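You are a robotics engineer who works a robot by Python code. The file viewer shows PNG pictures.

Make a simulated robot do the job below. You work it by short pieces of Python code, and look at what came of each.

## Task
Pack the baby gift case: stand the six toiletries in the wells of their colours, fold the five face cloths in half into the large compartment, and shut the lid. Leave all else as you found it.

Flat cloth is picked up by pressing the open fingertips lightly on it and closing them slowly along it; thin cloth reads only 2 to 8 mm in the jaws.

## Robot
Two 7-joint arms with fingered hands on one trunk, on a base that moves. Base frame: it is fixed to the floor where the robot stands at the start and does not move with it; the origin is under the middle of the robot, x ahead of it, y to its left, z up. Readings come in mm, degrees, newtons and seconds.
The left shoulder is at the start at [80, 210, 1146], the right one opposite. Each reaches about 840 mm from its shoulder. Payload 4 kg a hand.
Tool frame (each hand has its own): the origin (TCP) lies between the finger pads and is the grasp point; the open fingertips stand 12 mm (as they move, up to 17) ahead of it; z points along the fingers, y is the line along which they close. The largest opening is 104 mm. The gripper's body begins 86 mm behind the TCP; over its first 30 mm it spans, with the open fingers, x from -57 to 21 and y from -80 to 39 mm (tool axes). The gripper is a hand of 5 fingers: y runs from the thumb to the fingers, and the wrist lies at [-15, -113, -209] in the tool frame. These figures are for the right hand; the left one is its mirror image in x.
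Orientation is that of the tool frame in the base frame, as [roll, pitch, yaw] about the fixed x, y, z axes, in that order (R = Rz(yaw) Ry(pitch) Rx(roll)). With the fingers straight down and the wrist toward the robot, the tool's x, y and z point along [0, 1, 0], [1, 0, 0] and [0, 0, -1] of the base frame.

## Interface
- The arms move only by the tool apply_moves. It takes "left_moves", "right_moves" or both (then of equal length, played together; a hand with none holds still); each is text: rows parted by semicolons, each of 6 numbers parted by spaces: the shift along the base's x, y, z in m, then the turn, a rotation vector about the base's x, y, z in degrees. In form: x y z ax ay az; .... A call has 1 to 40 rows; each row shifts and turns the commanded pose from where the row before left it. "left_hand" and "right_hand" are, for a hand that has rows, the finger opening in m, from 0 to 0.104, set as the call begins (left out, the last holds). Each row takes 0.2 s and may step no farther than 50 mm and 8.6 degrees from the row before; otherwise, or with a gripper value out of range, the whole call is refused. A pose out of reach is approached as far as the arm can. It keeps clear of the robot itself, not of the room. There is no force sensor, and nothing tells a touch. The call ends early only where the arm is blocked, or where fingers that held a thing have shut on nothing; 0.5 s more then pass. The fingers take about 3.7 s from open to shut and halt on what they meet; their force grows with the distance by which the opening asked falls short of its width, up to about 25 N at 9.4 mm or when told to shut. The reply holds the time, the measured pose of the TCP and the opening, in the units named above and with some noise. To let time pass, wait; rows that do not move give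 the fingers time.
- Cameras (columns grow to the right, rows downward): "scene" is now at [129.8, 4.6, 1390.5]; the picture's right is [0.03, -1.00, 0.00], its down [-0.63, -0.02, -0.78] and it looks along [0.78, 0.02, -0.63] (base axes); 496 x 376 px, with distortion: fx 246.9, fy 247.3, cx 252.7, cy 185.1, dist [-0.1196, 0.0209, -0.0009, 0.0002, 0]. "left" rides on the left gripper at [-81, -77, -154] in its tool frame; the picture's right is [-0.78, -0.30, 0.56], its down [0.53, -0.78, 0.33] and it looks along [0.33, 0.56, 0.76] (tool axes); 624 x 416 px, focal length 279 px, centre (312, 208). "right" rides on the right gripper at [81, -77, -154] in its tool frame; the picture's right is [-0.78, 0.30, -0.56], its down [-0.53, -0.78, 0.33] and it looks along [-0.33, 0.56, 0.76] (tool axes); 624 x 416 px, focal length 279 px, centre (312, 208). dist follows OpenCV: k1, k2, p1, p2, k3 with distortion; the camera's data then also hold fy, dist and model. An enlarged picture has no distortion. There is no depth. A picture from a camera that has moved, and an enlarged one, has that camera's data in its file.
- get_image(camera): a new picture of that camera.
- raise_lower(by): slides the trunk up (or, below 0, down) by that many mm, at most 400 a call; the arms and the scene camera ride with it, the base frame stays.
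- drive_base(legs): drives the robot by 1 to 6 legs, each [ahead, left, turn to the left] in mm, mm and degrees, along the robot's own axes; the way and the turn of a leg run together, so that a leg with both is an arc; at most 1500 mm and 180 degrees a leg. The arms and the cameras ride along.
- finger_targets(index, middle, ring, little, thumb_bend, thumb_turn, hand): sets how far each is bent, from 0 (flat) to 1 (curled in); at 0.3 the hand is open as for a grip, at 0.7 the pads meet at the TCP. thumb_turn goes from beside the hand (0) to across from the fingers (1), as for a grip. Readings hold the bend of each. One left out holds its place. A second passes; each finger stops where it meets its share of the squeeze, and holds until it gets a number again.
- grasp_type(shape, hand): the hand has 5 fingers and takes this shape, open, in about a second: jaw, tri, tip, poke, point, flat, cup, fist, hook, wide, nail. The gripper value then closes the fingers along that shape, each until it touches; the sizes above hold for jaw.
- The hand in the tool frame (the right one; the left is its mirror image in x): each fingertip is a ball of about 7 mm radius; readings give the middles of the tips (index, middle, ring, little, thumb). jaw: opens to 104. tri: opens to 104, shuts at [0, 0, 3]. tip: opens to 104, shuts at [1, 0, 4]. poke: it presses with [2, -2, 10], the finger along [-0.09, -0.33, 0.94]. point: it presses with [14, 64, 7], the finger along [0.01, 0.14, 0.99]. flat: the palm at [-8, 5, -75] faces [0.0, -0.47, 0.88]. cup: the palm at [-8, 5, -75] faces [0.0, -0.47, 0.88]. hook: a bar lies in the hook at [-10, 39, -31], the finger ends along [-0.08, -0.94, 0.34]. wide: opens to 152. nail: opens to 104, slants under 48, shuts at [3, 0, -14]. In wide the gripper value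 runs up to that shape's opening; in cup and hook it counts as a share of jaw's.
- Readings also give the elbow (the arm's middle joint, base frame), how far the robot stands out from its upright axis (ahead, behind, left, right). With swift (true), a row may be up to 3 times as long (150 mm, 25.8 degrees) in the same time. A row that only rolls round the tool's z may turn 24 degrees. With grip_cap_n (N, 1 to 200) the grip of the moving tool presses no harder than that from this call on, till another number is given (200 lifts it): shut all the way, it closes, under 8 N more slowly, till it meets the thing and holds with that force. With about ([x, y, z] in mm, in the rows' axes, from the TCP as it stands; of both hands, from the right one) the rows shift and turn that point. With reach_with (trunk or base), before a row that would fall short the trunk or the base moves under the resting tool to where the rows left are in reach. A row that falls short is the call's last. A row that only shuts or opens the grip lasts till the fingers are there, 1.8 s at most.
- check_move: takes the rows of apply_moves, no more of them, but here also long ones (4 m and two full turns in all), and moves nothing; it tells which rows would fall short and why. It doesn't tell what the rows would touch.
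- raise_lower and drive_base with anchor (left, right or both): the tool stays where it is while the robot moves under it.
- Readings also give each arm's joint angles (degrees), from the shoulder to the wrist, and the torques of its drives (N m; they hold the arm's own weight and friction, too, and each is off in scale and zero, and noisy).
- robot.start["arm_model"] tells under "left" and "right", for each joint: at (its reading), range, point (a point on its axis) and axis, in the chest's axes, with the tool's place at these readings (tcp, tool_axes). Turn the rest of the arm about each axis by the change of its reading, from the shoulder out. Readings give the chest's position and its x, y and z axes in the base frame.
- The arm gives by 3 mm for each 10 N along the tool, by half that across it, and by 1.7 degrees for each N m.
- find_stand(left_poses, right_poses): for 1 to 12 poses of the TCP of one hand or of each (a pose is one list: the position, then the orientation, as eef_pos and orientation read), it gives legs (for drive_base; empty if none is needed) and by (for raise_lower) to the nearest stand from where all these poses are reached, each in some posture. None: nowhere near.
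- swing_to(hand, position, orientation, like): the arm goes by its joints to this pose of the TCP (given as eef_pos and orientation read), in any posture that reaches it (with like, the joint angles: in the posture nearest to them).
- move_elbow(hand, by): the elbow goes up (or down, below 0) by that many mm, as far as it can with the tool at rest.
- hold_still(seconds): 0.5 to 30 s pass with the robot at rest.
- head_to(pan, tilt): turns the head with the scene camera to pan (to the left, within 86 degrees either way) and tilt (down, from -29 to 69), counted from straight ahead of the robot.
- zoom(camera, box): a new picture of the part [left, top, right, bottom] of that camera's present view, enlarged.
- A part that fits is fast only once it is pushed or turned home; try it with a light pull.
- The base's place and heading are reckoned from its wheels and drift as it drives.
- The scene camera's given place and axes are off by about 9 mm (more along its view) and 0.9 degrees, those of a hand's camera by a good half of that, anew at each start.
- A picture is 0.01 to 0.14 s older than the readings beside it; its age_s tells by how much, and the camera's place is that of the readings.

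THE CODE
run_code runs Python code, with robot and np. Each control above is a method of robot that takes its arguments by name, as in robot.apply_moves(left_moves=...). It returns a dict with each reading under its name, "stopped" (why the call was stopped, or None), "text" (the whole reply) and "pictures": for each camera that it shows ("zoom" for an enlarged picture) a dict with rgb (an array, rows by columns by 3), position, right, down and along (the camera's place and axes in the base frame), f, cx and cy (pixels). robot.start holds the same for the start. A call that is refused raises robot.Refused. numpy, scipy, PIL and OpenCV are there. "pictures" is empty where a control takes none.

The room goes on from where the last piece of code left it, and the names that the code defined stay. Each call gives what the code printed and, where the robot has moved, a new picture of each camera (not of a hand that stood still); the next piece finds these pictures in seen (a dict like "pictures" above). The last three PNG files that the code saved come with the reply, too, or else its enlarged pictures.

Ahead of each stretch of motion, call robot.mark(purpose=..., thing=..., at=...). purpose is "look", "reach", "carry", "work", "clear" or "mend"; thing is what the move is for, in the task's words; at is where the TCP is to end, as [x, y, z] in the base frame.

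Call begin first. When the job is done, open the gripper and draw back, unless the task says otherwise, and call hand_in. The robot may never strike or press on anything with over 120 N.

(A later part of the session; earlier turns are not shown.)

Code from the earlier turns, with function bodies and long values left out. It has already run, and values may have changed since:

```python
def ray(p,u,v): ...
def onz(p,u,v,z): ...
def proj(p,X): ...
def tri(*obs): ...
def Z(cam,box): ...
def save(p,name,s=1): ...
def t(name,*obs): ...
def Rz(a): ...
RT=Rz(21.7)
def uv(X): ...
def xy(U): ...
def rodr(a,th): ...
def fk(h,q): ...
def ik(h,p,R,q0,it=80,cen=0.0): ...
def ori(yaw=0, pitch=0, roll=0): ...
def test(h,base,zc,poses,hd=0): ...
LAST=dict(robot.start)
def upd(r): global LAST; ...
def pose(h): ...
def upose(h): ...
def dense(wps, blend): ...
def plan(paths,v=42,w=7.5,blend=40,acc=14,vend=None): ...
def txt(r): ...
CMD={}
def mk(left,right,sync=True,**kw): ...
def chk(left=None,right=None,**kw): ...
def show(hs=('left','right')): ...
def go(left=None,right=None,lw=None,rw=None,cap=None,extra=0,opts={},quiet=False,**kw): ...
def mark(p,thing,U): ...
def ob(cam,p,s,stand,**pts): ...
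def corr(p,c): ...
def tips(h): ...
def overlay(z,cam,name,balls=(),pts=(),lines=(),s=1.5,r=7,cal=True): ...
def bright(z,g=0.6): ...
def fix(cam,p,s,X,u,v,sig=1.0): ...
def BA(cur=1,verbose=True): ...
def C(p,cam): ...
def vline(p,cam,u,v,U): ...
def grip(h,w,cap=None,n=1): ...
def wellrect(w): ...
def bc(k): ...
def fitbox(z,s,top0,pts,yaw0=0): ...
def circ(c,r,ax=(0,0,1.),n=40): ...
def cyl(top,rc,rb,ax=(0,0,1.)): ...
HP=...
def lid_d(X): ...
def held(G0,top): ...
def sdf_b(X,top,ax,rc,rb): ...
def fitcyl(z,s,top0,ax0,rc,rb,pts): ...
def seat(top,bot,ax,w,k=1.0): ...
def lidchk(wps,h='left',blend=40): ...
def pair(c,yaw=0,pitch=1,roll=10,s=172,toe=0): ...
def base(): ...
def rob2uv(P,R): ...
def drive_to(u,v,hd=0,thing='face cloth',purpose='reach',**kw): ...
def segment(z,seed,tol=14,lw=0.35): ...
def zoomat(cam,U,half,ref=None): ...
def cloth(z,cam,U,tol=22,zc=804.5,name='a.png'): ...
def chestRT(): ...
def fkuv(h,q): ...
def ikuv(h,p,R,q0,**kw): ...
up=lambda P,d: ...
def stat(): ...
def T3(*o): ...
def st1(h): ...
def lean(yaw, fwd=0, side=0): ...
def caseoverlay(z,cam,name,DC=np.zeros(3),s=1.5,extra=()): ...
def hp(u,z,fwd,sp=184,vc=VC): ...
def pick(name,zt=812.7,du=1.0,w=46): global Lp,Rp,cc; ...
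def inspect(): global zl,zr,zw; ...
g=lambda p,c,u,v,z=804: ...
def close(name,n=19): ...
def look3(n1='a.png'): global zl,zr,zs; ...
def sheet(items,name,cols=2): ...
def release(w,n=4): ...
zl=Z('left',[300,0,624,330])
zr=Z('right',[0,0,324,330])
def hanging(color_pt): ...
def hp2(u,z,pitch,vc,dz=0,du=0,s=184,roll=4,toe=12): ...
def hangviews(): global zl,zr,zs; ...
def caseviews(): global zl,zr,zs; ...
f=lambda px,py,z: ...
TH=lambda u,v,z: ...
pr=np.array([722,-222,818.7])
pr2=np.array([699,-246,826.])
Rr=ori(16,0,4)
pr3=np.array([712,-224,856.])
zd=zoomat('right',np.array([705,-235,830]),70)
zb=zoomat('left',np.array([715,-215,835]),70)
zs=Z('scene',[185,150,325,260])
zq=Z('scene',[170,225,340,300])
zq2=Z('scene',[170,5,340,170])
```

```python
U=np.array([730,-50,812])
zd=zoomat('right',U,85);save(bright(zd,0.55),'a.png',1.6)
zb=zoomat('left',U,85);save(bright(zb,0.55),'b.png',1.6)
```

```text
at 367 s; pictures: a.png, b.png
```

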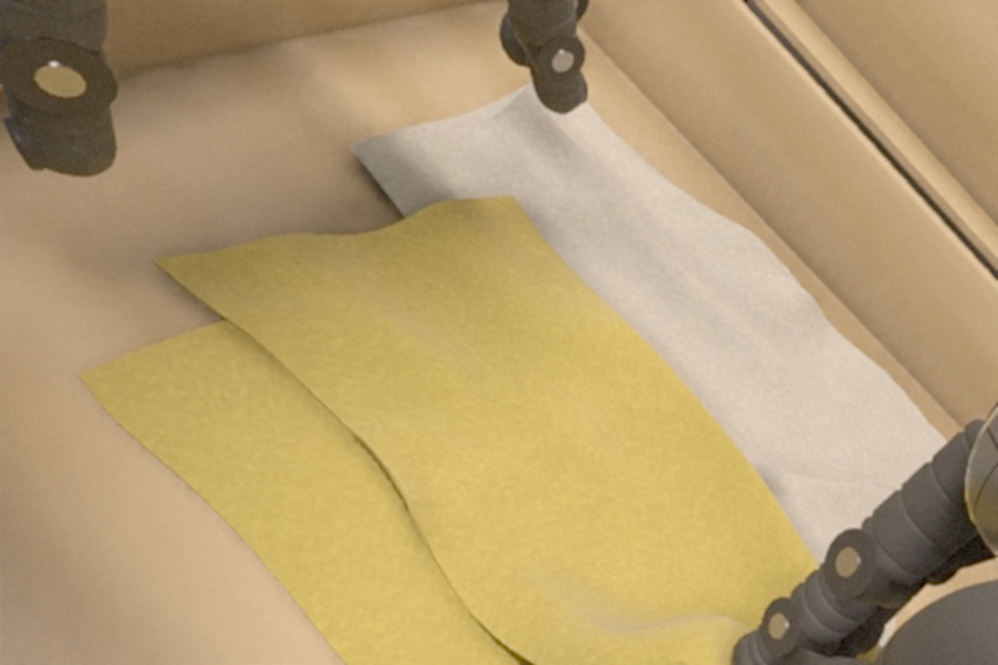

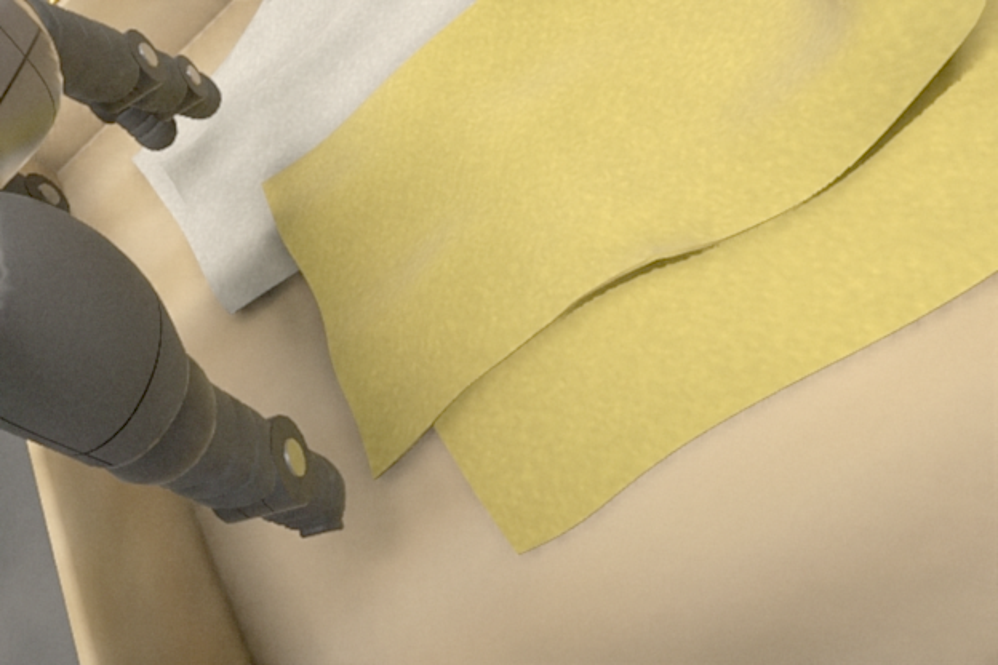

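```python
for nm,a_,b_ in [('top corner',(376,477),(156,263)),('low corner',(520,553),(81,375)),('cross',(434,427),(225,320)),('fold end',(262,184),(513,196)),('white corner',(232,312),(355,147))]:
    print(nm,T3((zb,'left',1.6,*a_),(zd,'right',1.6,*b_)))
for px,py,z in [(400,285,815),(500,295,815),(590,308,815),(540,502,809),(450,480,809),(560,568,807),(450,562,807),(838,564,807),(822,378,812),(760,438,812)]:print((px,py),uv(onz(C(zs,'scene'),px/2,py/2,z)).round(0))
```

```text
top corner (array([694.8, -30.6, 807.1]), [0.4, 0.4])
low corner (array([662.6, -50.6, 807.3]), [0.0, 0.0])
cross (array([696. , -51.3, 806.5]), [0.0, 0.0])
fold end (array([795.2, -53. , 811.6]), [0.6, 0.6])
white corner (array([763.3, -18.8, 810.4]), [0.3, 0.3])
(400, 285) [792. -96. 815.]
(500, 295) [ 787. -143.  815.]
(590, 308) [ 780. -185.  815.]
(540, 502) [ 682. -161.  809.]
(450, 480) [ 692. -122.  809.]
(560, 568) [ 652. -169.  807.]
(450, 562) [ 654. -123.  807.]
(838, 564) [ 655. -286.  807.]
(822, 378) [ 745. -289.  812.]
(760, 438) [ 713. -258.  812.]
at 367 s; pictures: none, as the robot has not moved
```

```python
Rl=ori(-18,2.6,0);pl=np.array([725,-45.5,817.4])
mark('mend','yellow face cloth (take the top corner)',pl)
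go(left=[(pl+[3,0,26],ori(-16,5,0)),(pl+[0,0,14],Rl)],lw=34,cap=200,v=4,extra=5,quiet=True);print(LAST['left_width'])
go(left=[(pl,Rl)],v=5,vend=3,extra=1,quiet=True,sync=False);stat()
print([uv(t).round(1) for t in tips('left')[[0,1,4]]])
zd=zoomat('right',pl,60);save(bright(zd,0.5),'a.png',1.6)
zb=zoomat('left',pl,60);save(bright(zb,0.5),'b.png',1.6)
```

```text
35.0
left cmd-z 817.4 z 818.7 w 35.3 tips z [815.6 815.7 814.5] tq [0.9, 4.81, 3.64, 3.33, -0.11, 0.75, -0.03]
right cmd-z 856.0 z 856.1 w 0.0 tips z [854.1 851.7 852.4] tq [0.11, 6.66, 3.26, 5.58, -0.24, 0.5, -0.02]
[array([745.4, -61.1, 815.6]), array([751.3, -44.2, 815.7]), array([702.4, -38.4, 814.5])]
at 371 s; pictures: scene, left, a.png, b.png
```

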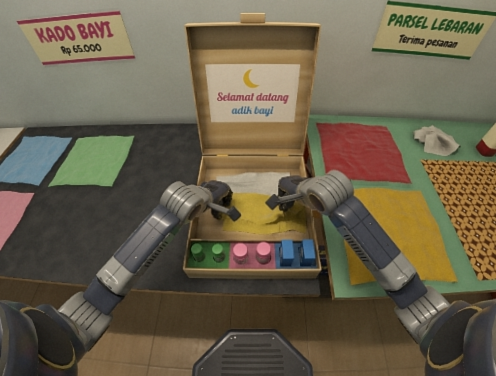

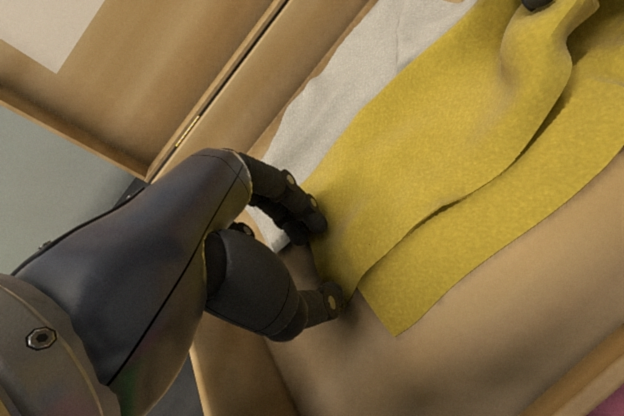

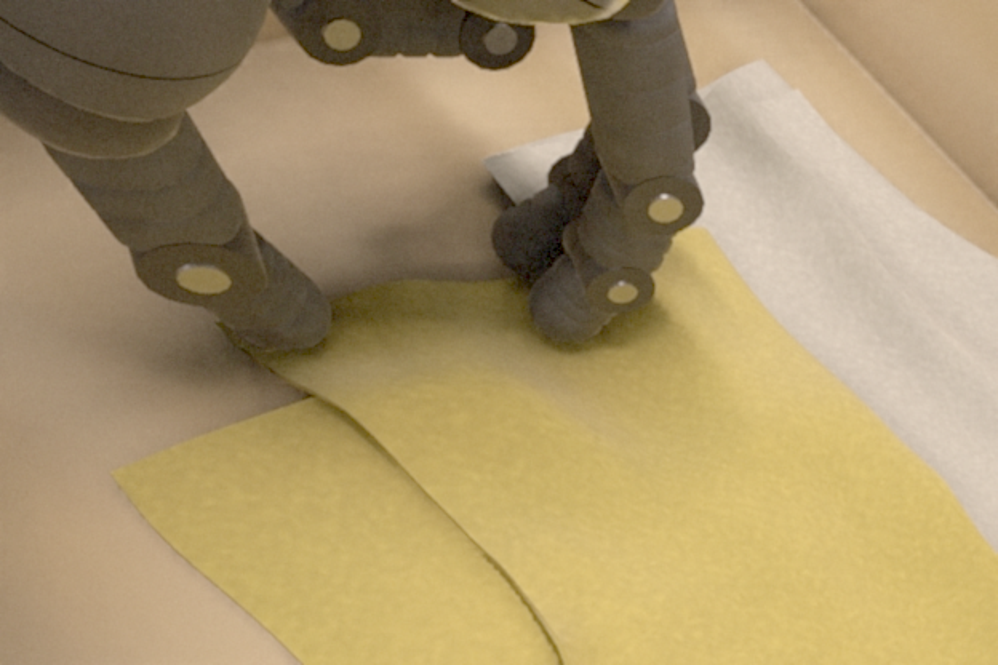

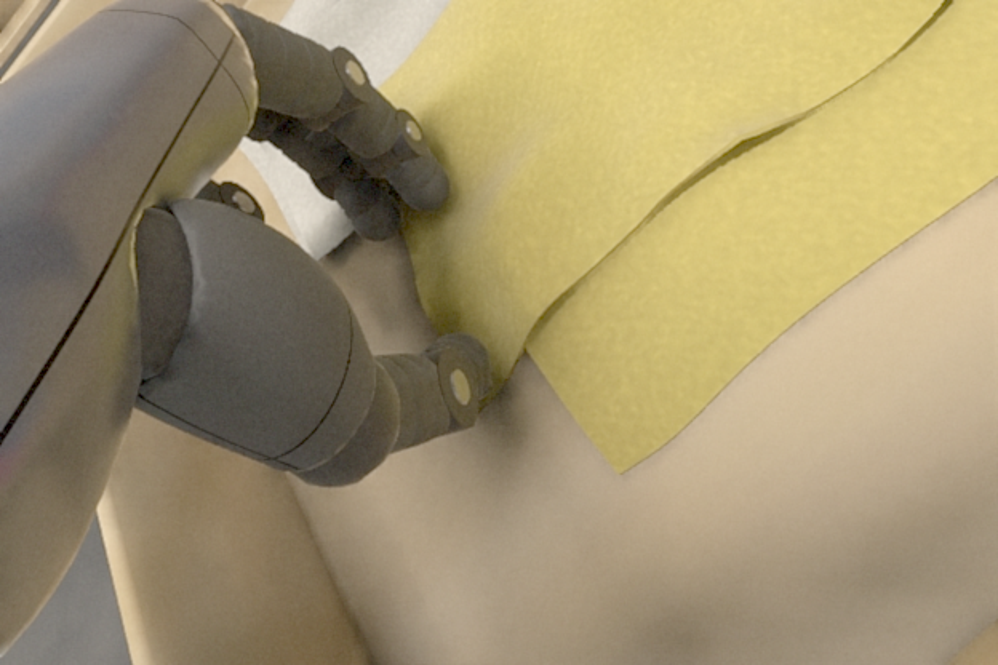

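```python
rows=np.zeros((11,6));d=RT@(Rz(-20)@np.array([2.9,0,0])+[0,0,-0.12])/1000
rows[:7,:3]=d
r=upd(robot.apply_moves(left_moves=txt(rows),left_hand=0.0,grip_cap_n=15));CMD['left']=(CMD['left'][0]+7000*d,CMD['left'][1]);stat();print(LAST['left_fingertips'])
p=upose('left')[0];print(p)
zd=zoomat('right',p,60);save(bright(zd,0.5),'a.png',1.6)
zb=zoomat('left',p,60);save(bright(zb,0.5),'b.png',1.6)
```

```text
left cmd-z 816.6 z 818.0 w 0.0 tips z [815.  814.8 814.9] tq [0.96, 5.49, 4.04, 3.16, -0.43, 0.71, 0.03]
right cmd-z 856.0 z 855.9 w 0.0 tips z [853.9 851.5 852.2] tq [0.32, 6.66, 3.2, 6.03, -0.25, 0.41, 0.0]
[[-9.3, -0.1, 3.0], [9.7, 1.4, 3.3], [24.5, -7.5, -61.8], [35.9, -6.5, -66.3], [2.7, -6.2, 2.8]]
[744.6 -52.  818. ]
at 374 s; pictures: scene, left, a.png, b.png
```

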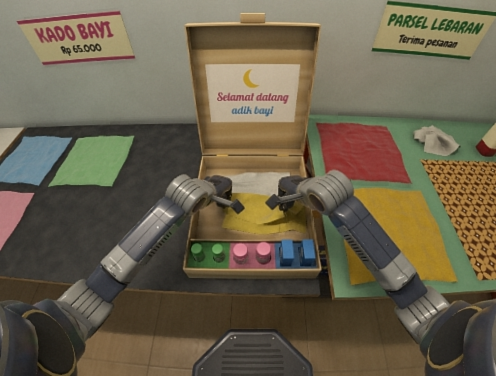

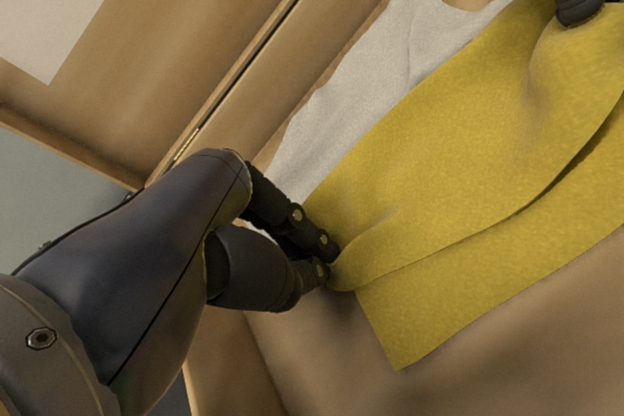

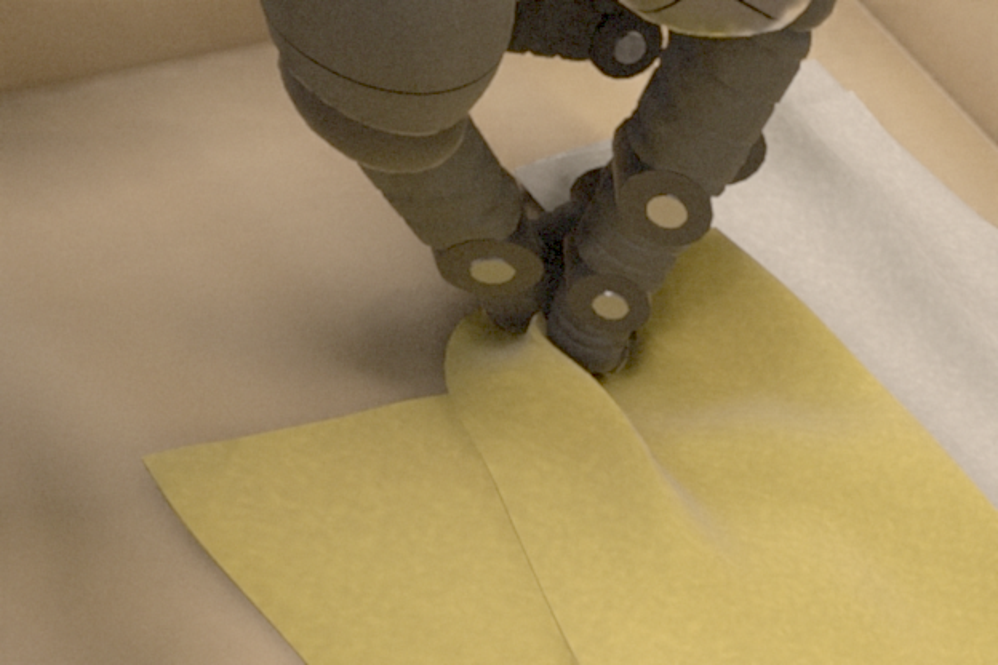

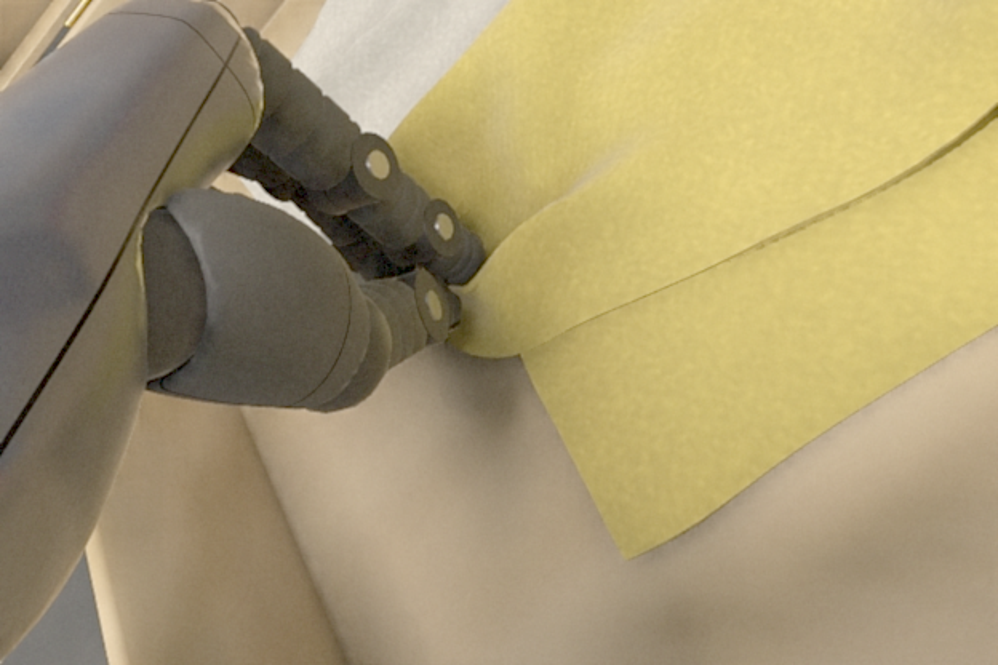

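```python
go(left=[(p+[-3,0,26],ori(-16,2,0))],v=5,quiet=True)
zd=zoomat('right',p+[0,0,10],65);save(bright(zd,0.5),'a.png',1.6)
zb=zoomat('left',p+[0,0,10],65);save(bright(zb,0.5),'b.png',1.6)
```

```text
at 376 s; pictures: scene, left, a.png, b.png
```

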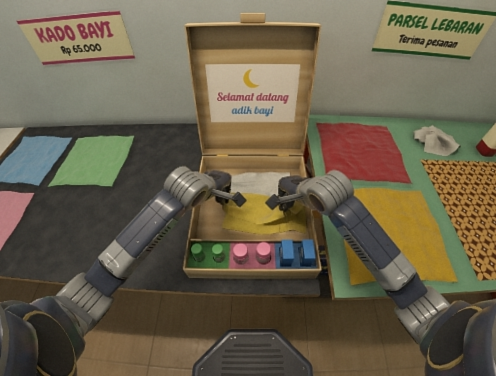

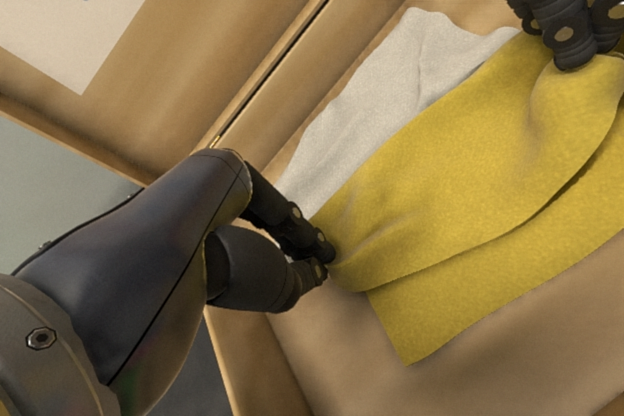

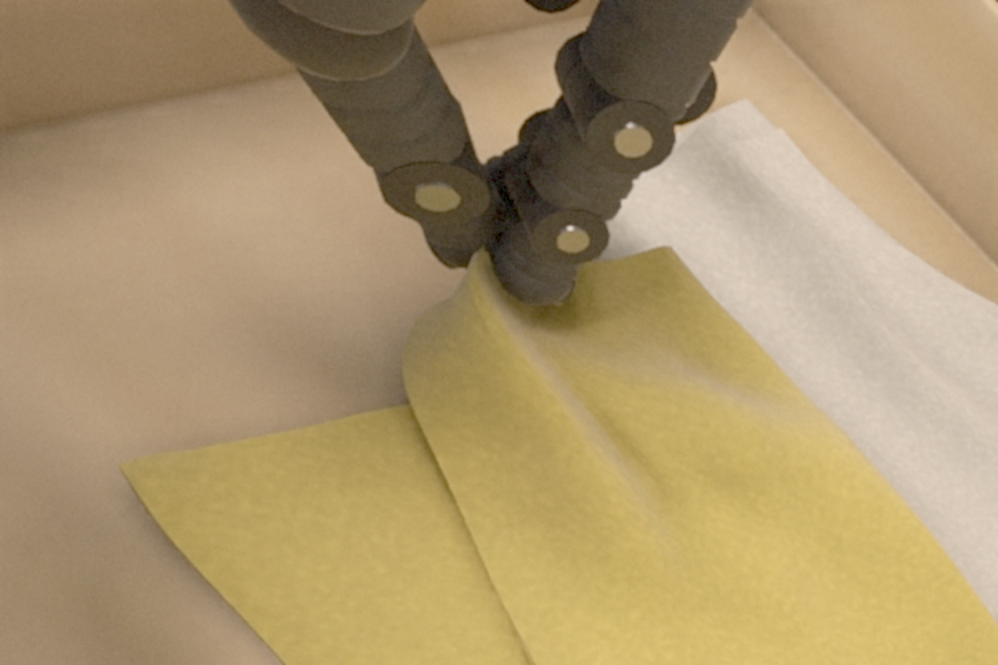

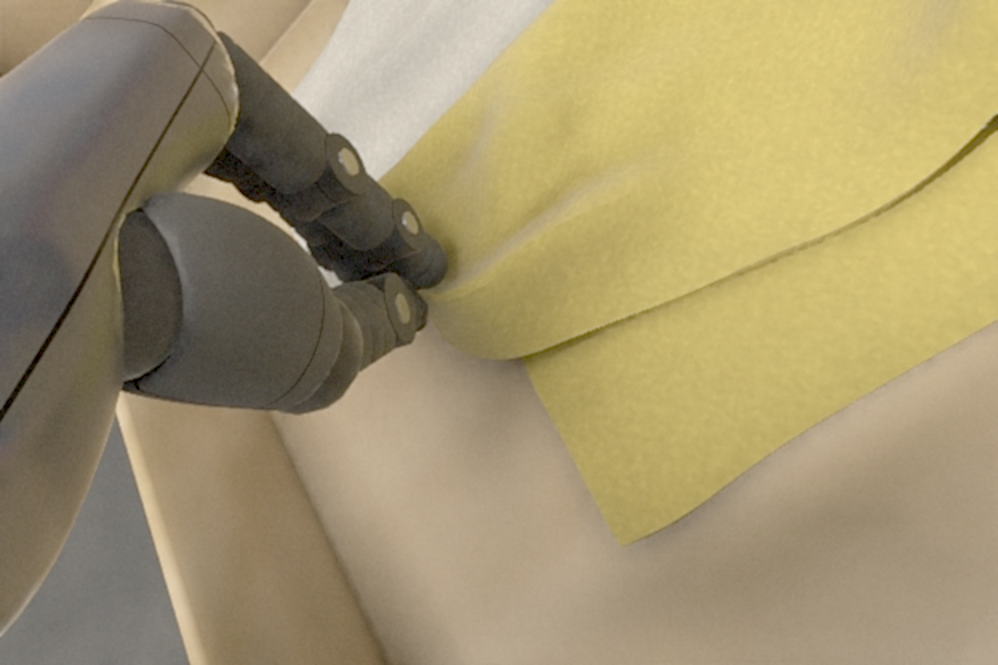

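```python
Ls=[(np.array([748,-48,890.]),ori(-14,3,-2)),(np.array([752,-26,985.]),ori(-12,6,-3))]
Rs=[(np.array([738,-224,892.]),ori(15,3,4)),(np.array([750,-211,988.]),ori(14,6,4))]
mark('mend','yellow face cloth (lay it anew)',Ls[-1][0])
go(left=Ls,right=Rs,v=12);caseviews()
zs=Z('scene',[185,125,325,260]);save(bright(zs,0.9),'a.png',2)
```

```text
left uvz [752.  -25.7 984.9] z [0.09, -0.07, -0.99] y [0.97, -0.2, 0.11] w 0.0 q [36.0, 48.0, -61.0, 107.0, 29.0, -84.0, 30.0] elb [ 464.  215. 1006.]
right uvz [ 749.5 -211.1  988. ] z [0.08, 0.09, -0.99] y [0.97, 0.24, 0.1] w 0.0 q [32.0, 49.0, -61.0, 107.0, 29.0, -86.0, 35.0] elb [ 489. -478. 1011.]
at 379 s; pictures: scene, right, left, b.png, c.png, a.png
```

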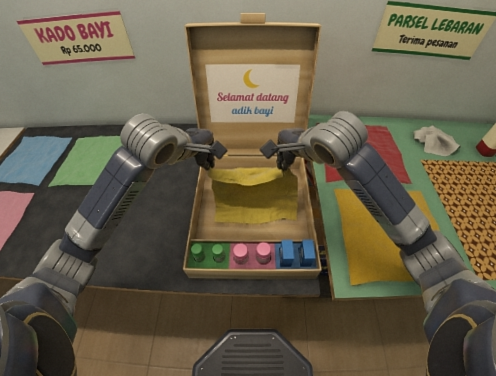

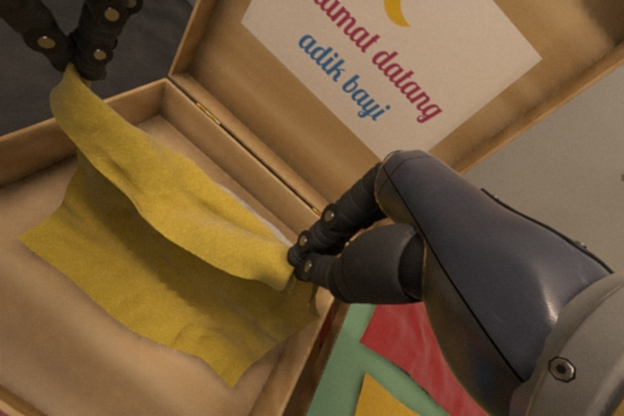

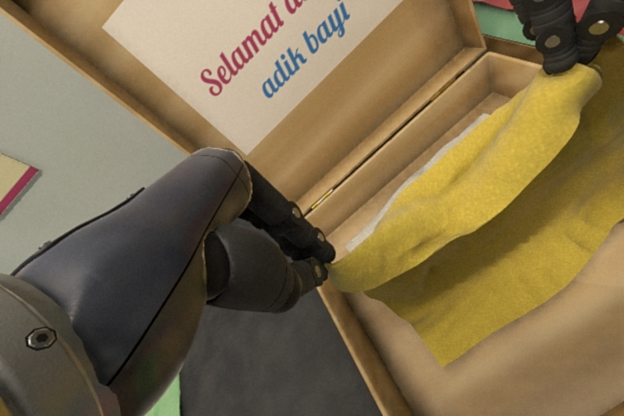

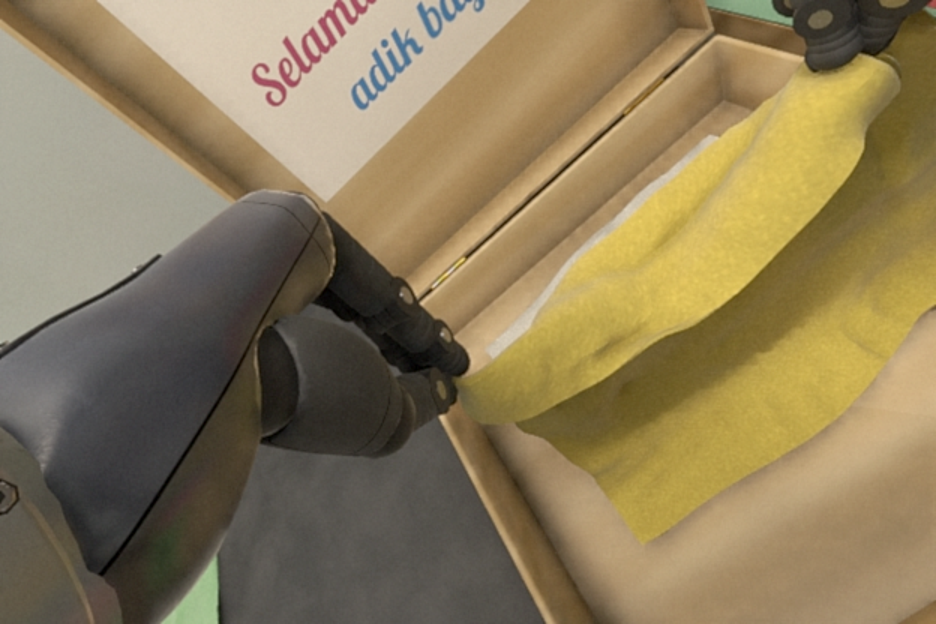

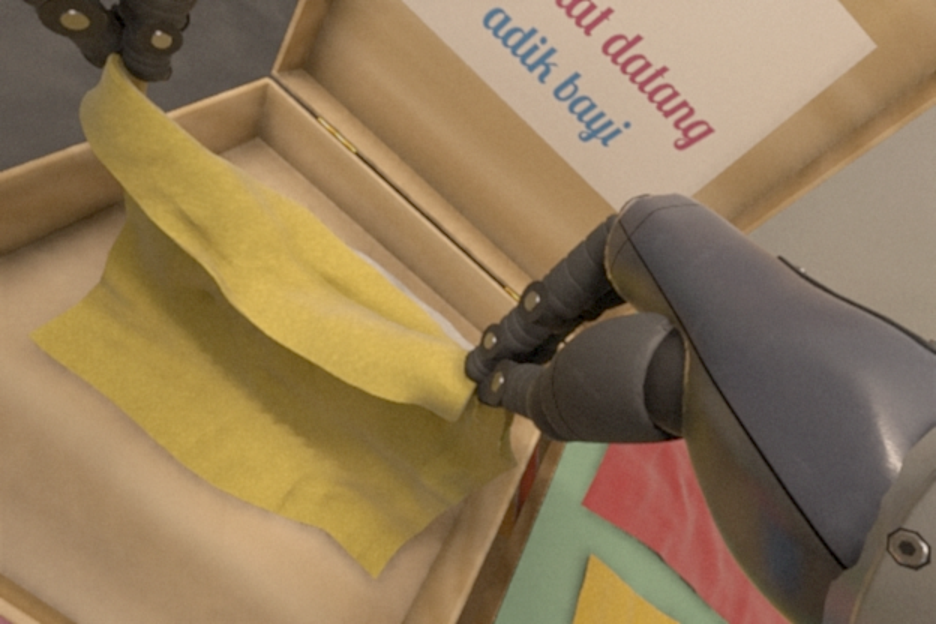

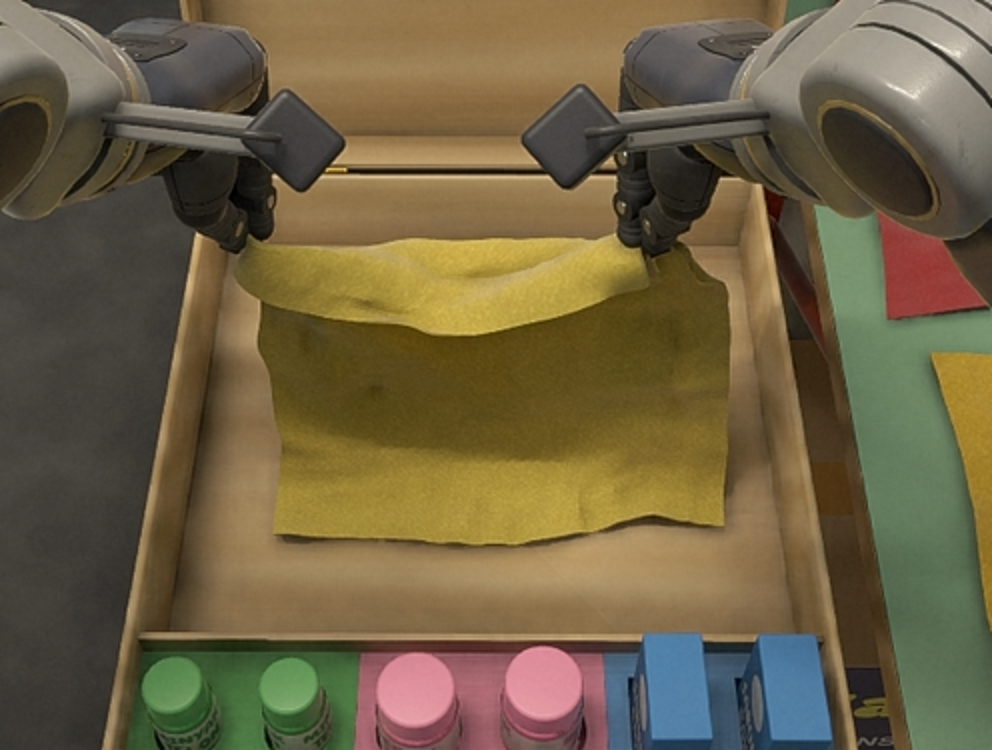

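```python
print(uv(onz(C(zs,'scene'),274/2,535/2,807)),uv(onz(C(zs,'scene'),724/2,526/2,807)))
Ls=[(np.array([738,-20,1046.]),ori(-12,10,-3)),(np.array([660,-17,1052.]),ori(-12,12,-3))]
Rs=[(np.array([738,-210,1048.]),ori(13,10,4)),(np.array([660,-209,1054.]),ori(13,12,4))]
go(left=Ls,right=Rs,v=12,vend=4,extra=1);hangviews()
```

```text
[689.  -23.7 807. ] [ 697.7 -264.   807. ]
left uvz [ 659.5  -17.1 1052.3] z [0.19, -0.09, -0.98] y [0.96, -0.19, 0.2] w 0.0 q [41.0, 48.0, -58.0, 131.0, 31.0, -100.0, 37.0] elb [ 453.  227. 1008.]
right uvz [ 660.  -209.7 1053.9] z [0.19, 0.12, -0.98] y [0.96, 0.2, 0.21] w 0.0 q [32.0, 51.0, -60.0, 130.0, 27.0, -102.0, 46.0] elb [ 494. -482. 1019.]
left uvz [ 659.5  -17.1 1052.3] z [0.19, -0.09, -0.98] y [0.96, -0.19, 0.2] w 0.0 q [41.0, 48.0, -58.0, 131.0, 31.0, -100.0, 37.0] elb [ 453.  227. 1008.]
right uvz [ 660.  -209.7 1053.9] z [0.19, 0.12, -0.98] y [0.96, 0.2, 0.21] w 0.0 q [32.0, 51.0, -60.0, 130.0, 27.0, -102.0, 46.0] elb [ 494. -482. 1019.]
at 383 s; pictures: scene, right, left, a.png, b.png, c.png
```

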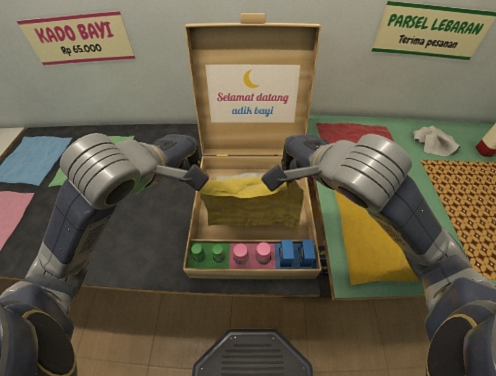

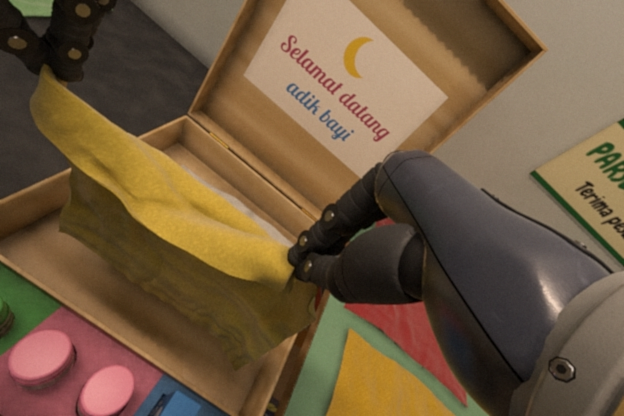

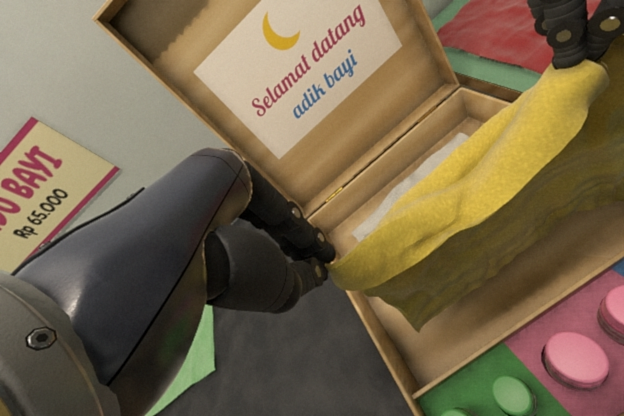

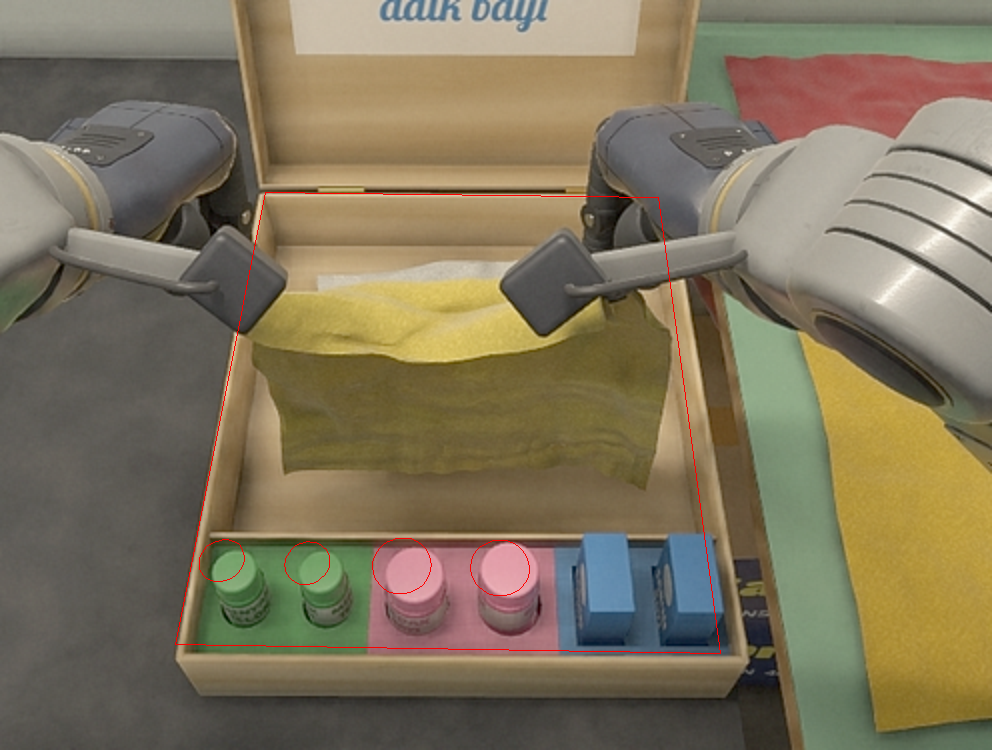

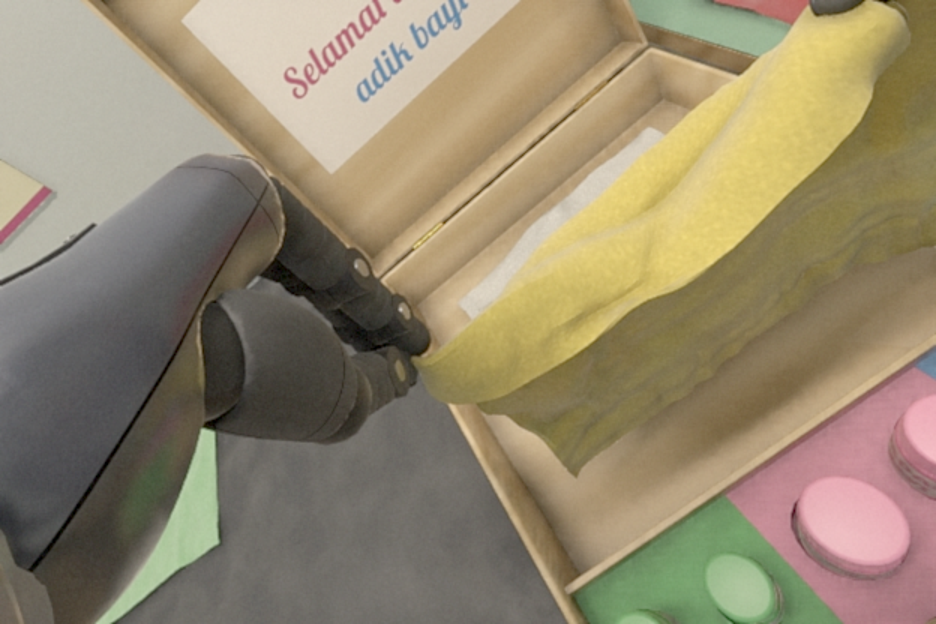

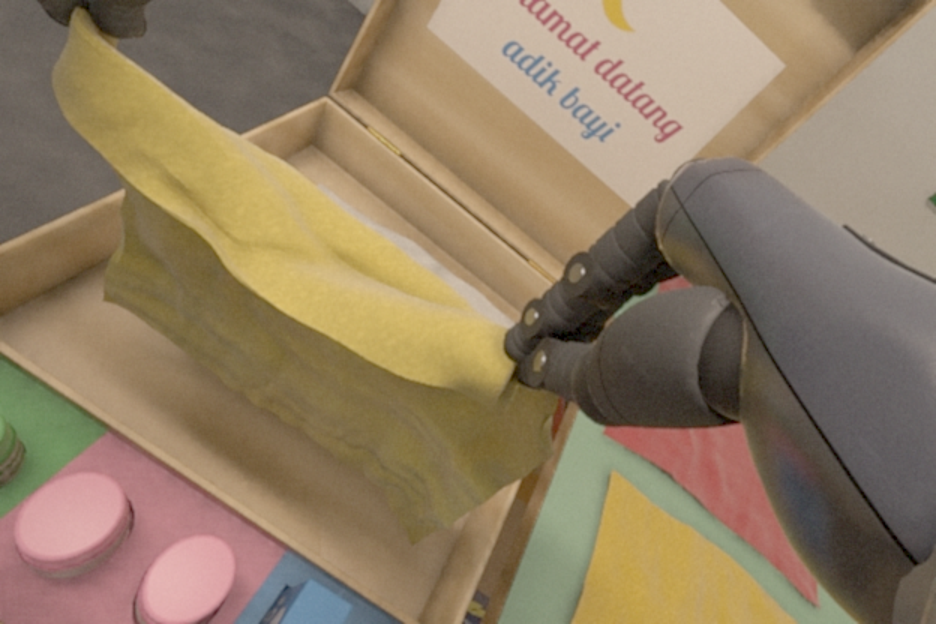

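```python
print(T3((zs,'scene',2,284,473),(zl,'left',1.5,577,478),(zr,'right',1.5,104,299)))
print(T3((zs,'scene',2,645,489),(zr,'right',1.5,414,545)))
```

```text
(array([655.9, -16.1, 847.8]), [1.1, 0.8, 0.7])
(array([ 644.2, -253.5,  855.2]), [0.0, 0.0])
at 383 s; pictures: none, as the robot has not moved
```

```python
Ls=[((655,-18,1016),ori(-12,10,-3)),((713,-19,956),ori(-12,6,-3)),((772,-19,897),ori(-12,2,-2))]
Rs=[((665,-210,1011),ori(13,10,4)),((721,-211,952),ori(13,6,4)),((779,-211,894),ori(13,2,4))]
Ls=[(np.array(p,float),R) for p,R in Ls];Rs=[(np.array(p,float),R) for p,R in Rs]
mark('work','yellow face cloth (lay its first half)',Ls[-1][0])
go(left=Ls,right=Rs,v=14);caseviews()
```

```text
left uvz [772.5 -19.2 896.8] z [0.03, -0.04, -1.0] y [0.98, -0.21, 0.04] w 0.0 q [38.0, 42.0, -67.0, 96.0, 26.0, -73.0, 26.0] elb [442. 207. 987.]
right uvz [ 779.7 -210.5  894.2] z [0.02, 0.08, -1.0] y [0.97, 0.22, 0.04] w 0.0 q [33.0, 44.0, -68.0, 93.0, 25.0, -72.0, 33.0] elb [ 473. -473.  995.]
at 386 s; pictures: scene, right, left, a.png, b.png, c.png
```

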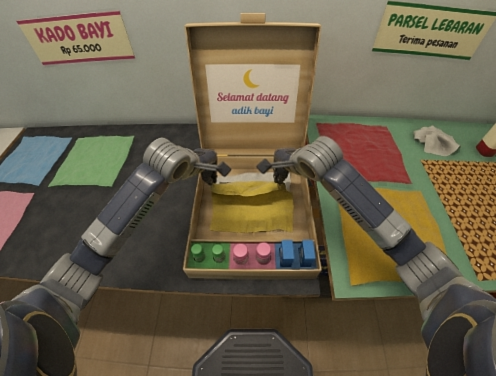

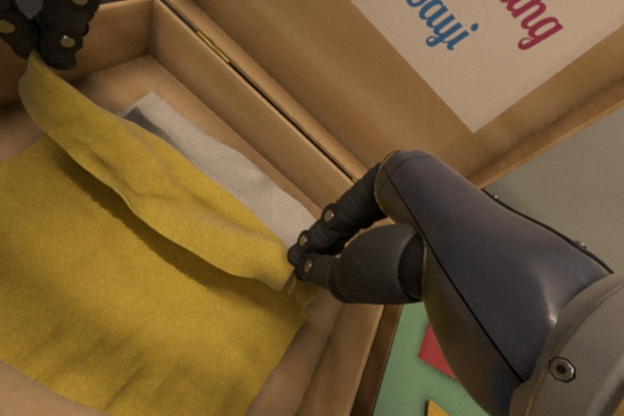

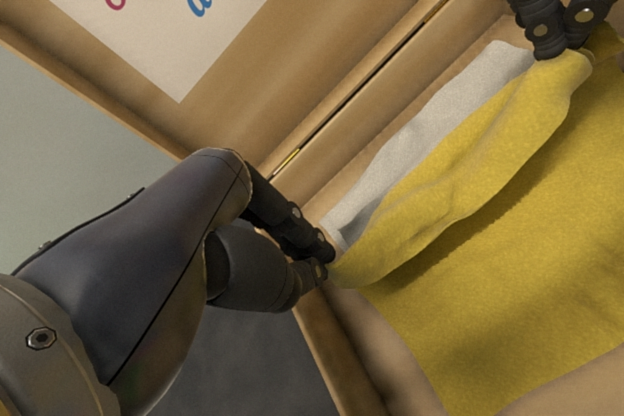

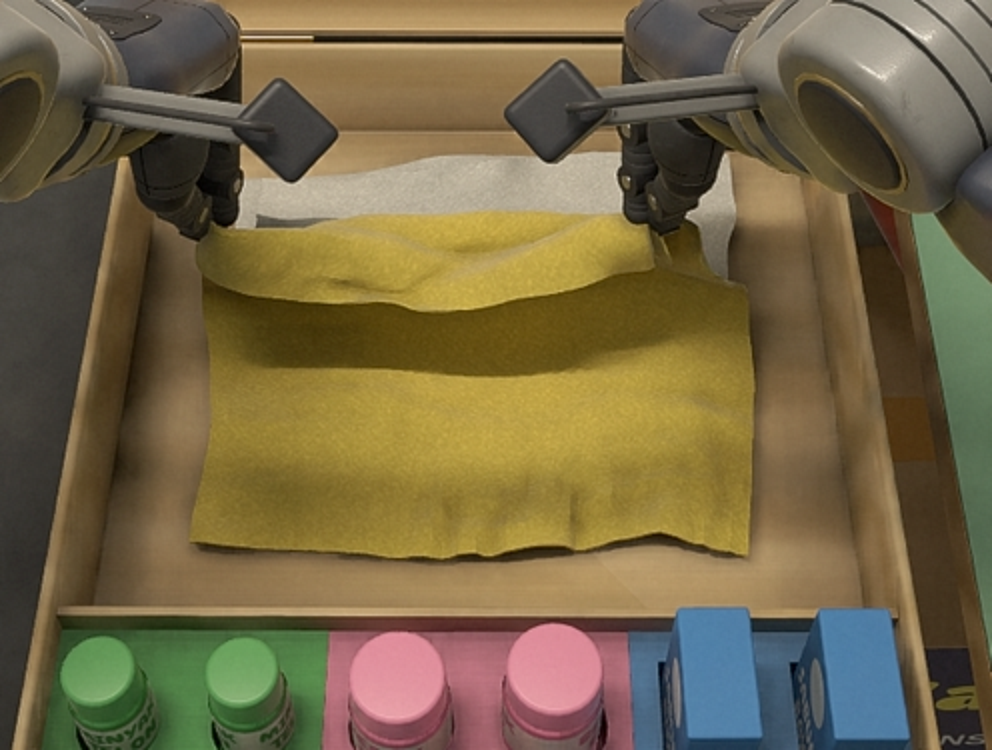

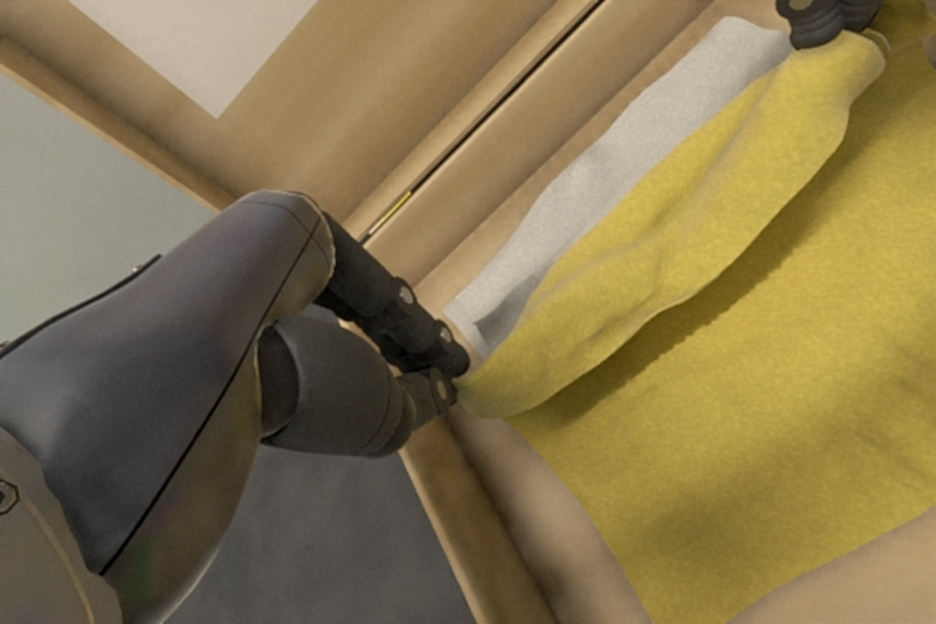

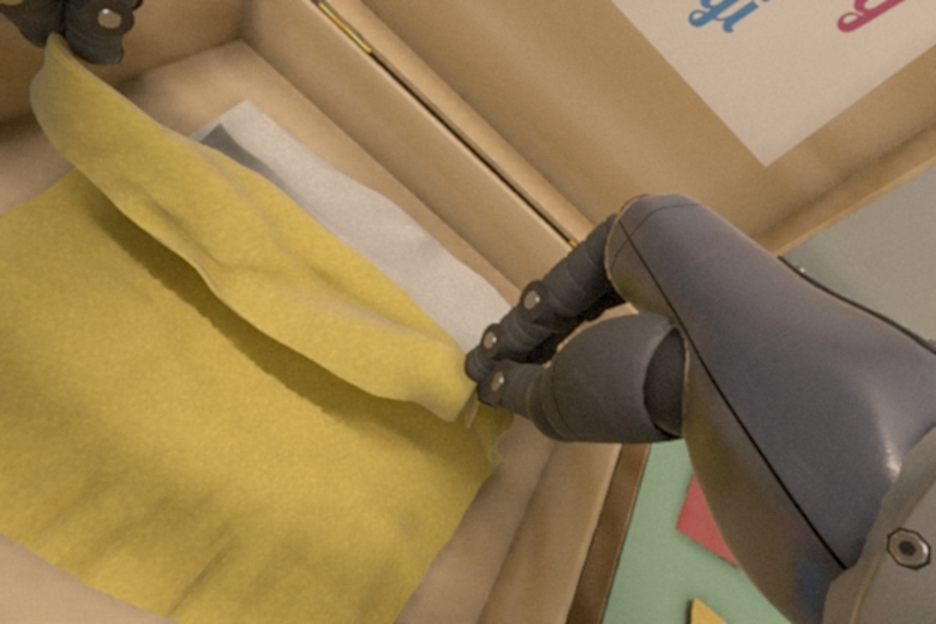

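```python
print(uv(onz(C(zs,'scene'),192/2,542/2,807)),uv(onz(C(zs,'scene'),748/2,556/2,807)))
print('edge mid',T3((zs,'scene',2,408,305),(zl,'left',1.5,660,312),(zr,'right',1.5,205,278)))
print('edge right',T3((zs,'scene',2,652,268),(zr,'right',1.5,455,420)))
zd=zoomat('right',np.array([765,-25,870]),50);save(bright(zd,0.5),'a.png',1.6)
za=zoomat('scene',np.array([765,-25,870]),50);save(bright(za,0.6),'b.png',1.6)
zc=zoomat('scene',np.array([770,-225,865]),55);save(bright(zc,0.6),'c.png',1.6)
```

```text
[661.9 -13.4 807. ] [ 658.5 -248.6  807. ]
edge mid (array([ 746.6, -100.8,  861.8]), [2.9, 2.1, 1.2])
edge right (array([ 760.3, -208.5,  873.6]), [0.8, 0.8])
at 386 s; pictures: a.png, b.png, c.png
```

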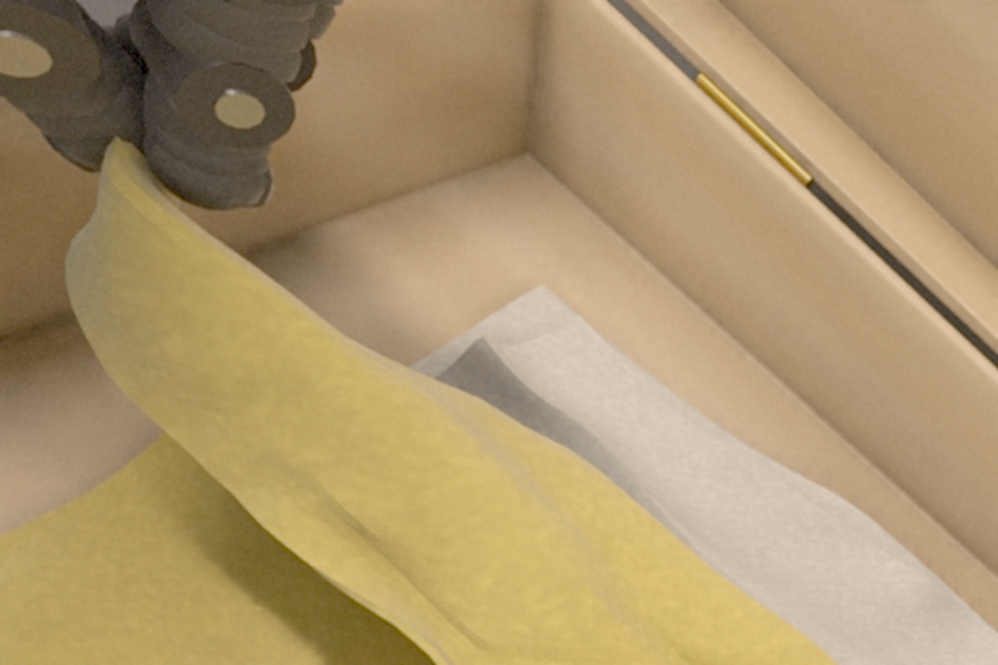

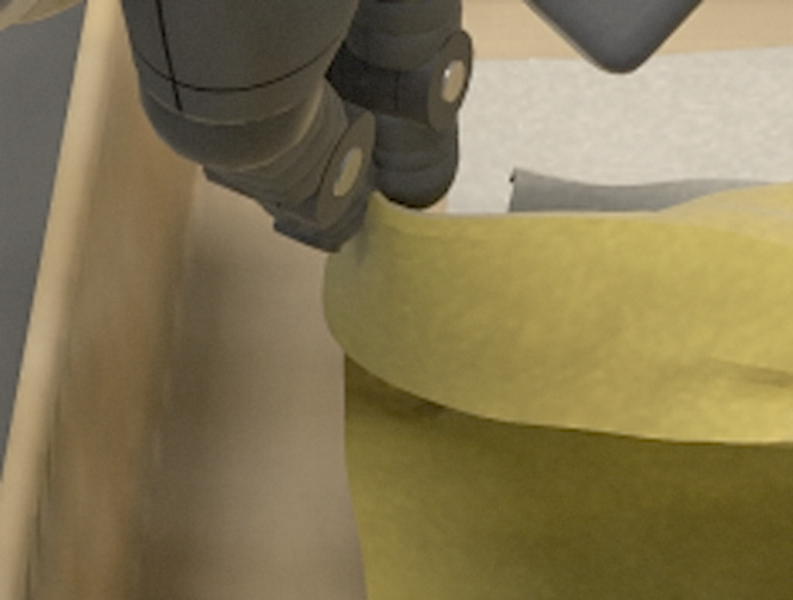

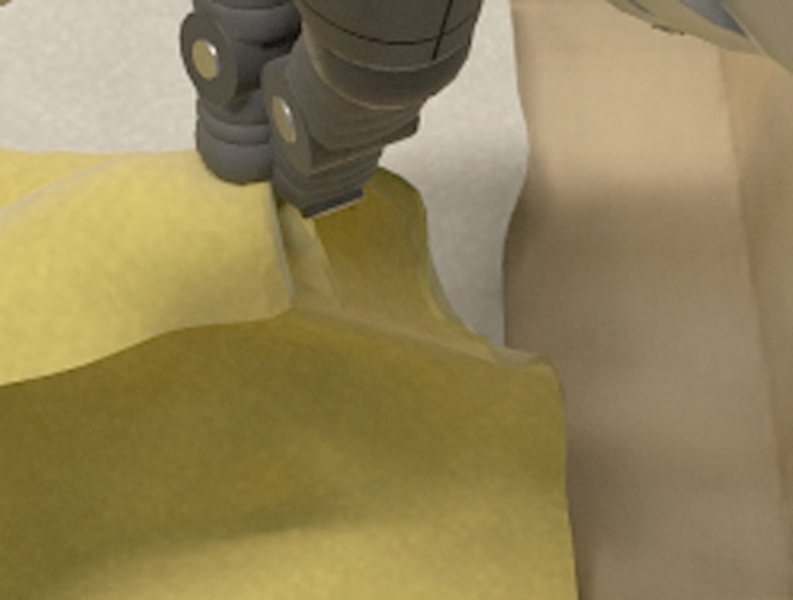

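```python
Ls=[((730,-19,884),ori(-12,-4,-1)),((692,-18,856),ori(-12,-10,0)),((686,-18,838),ori(-12,-12,0))]
Rs=[((734,-212,881),ori(13,-4,3)),((692,-213,854),ori(13,-10,3)),((684,-213,837),ori(13,-12,3))]
Ls=[(np.array(p,float),R) for p,R in Ls];Rs=[(np.array(p,float),R) for p,R in Rs]
p,R=Ls[-1];Q=p+np.array(HP)@R.T;print(Q[Q[:,2]<875].max(0),np.linalg.norm(p+R@[-81,-77,-154]-Rs[-1][0]-Rs[-1][1]@[81,-77,-154]))
mark('work','yellow face cloth (fold it in half)',Ls[-1][0])
go(left=Ls,right=Rs,v=12);caseviews()
```

```text
[749.5  26.8 861.4] 64.27701174894958
left uvz [685.8 -18.4 837.2] z [-0.2, 0.05, -0.98] y [0.96, -0.2, -0.21] w 0.0 q [42.0, 35.0, -75.0, 100.0, 24.0, -84.0, 26.0] elb [410. 200. 966.]
right uvz [ 683.1 -213.3  836.4] z [-0.22, 0.0, -0.98] y [0.95, 0.23, -0.21] w 0.0 q [38.0, 36.0, -76.0, 99.0, 25.0, -83.0, 33.0] elb [ 434. -470.  969.]
at 389 s; pictures: scene, right, left, a.png, b.png, c.png
```

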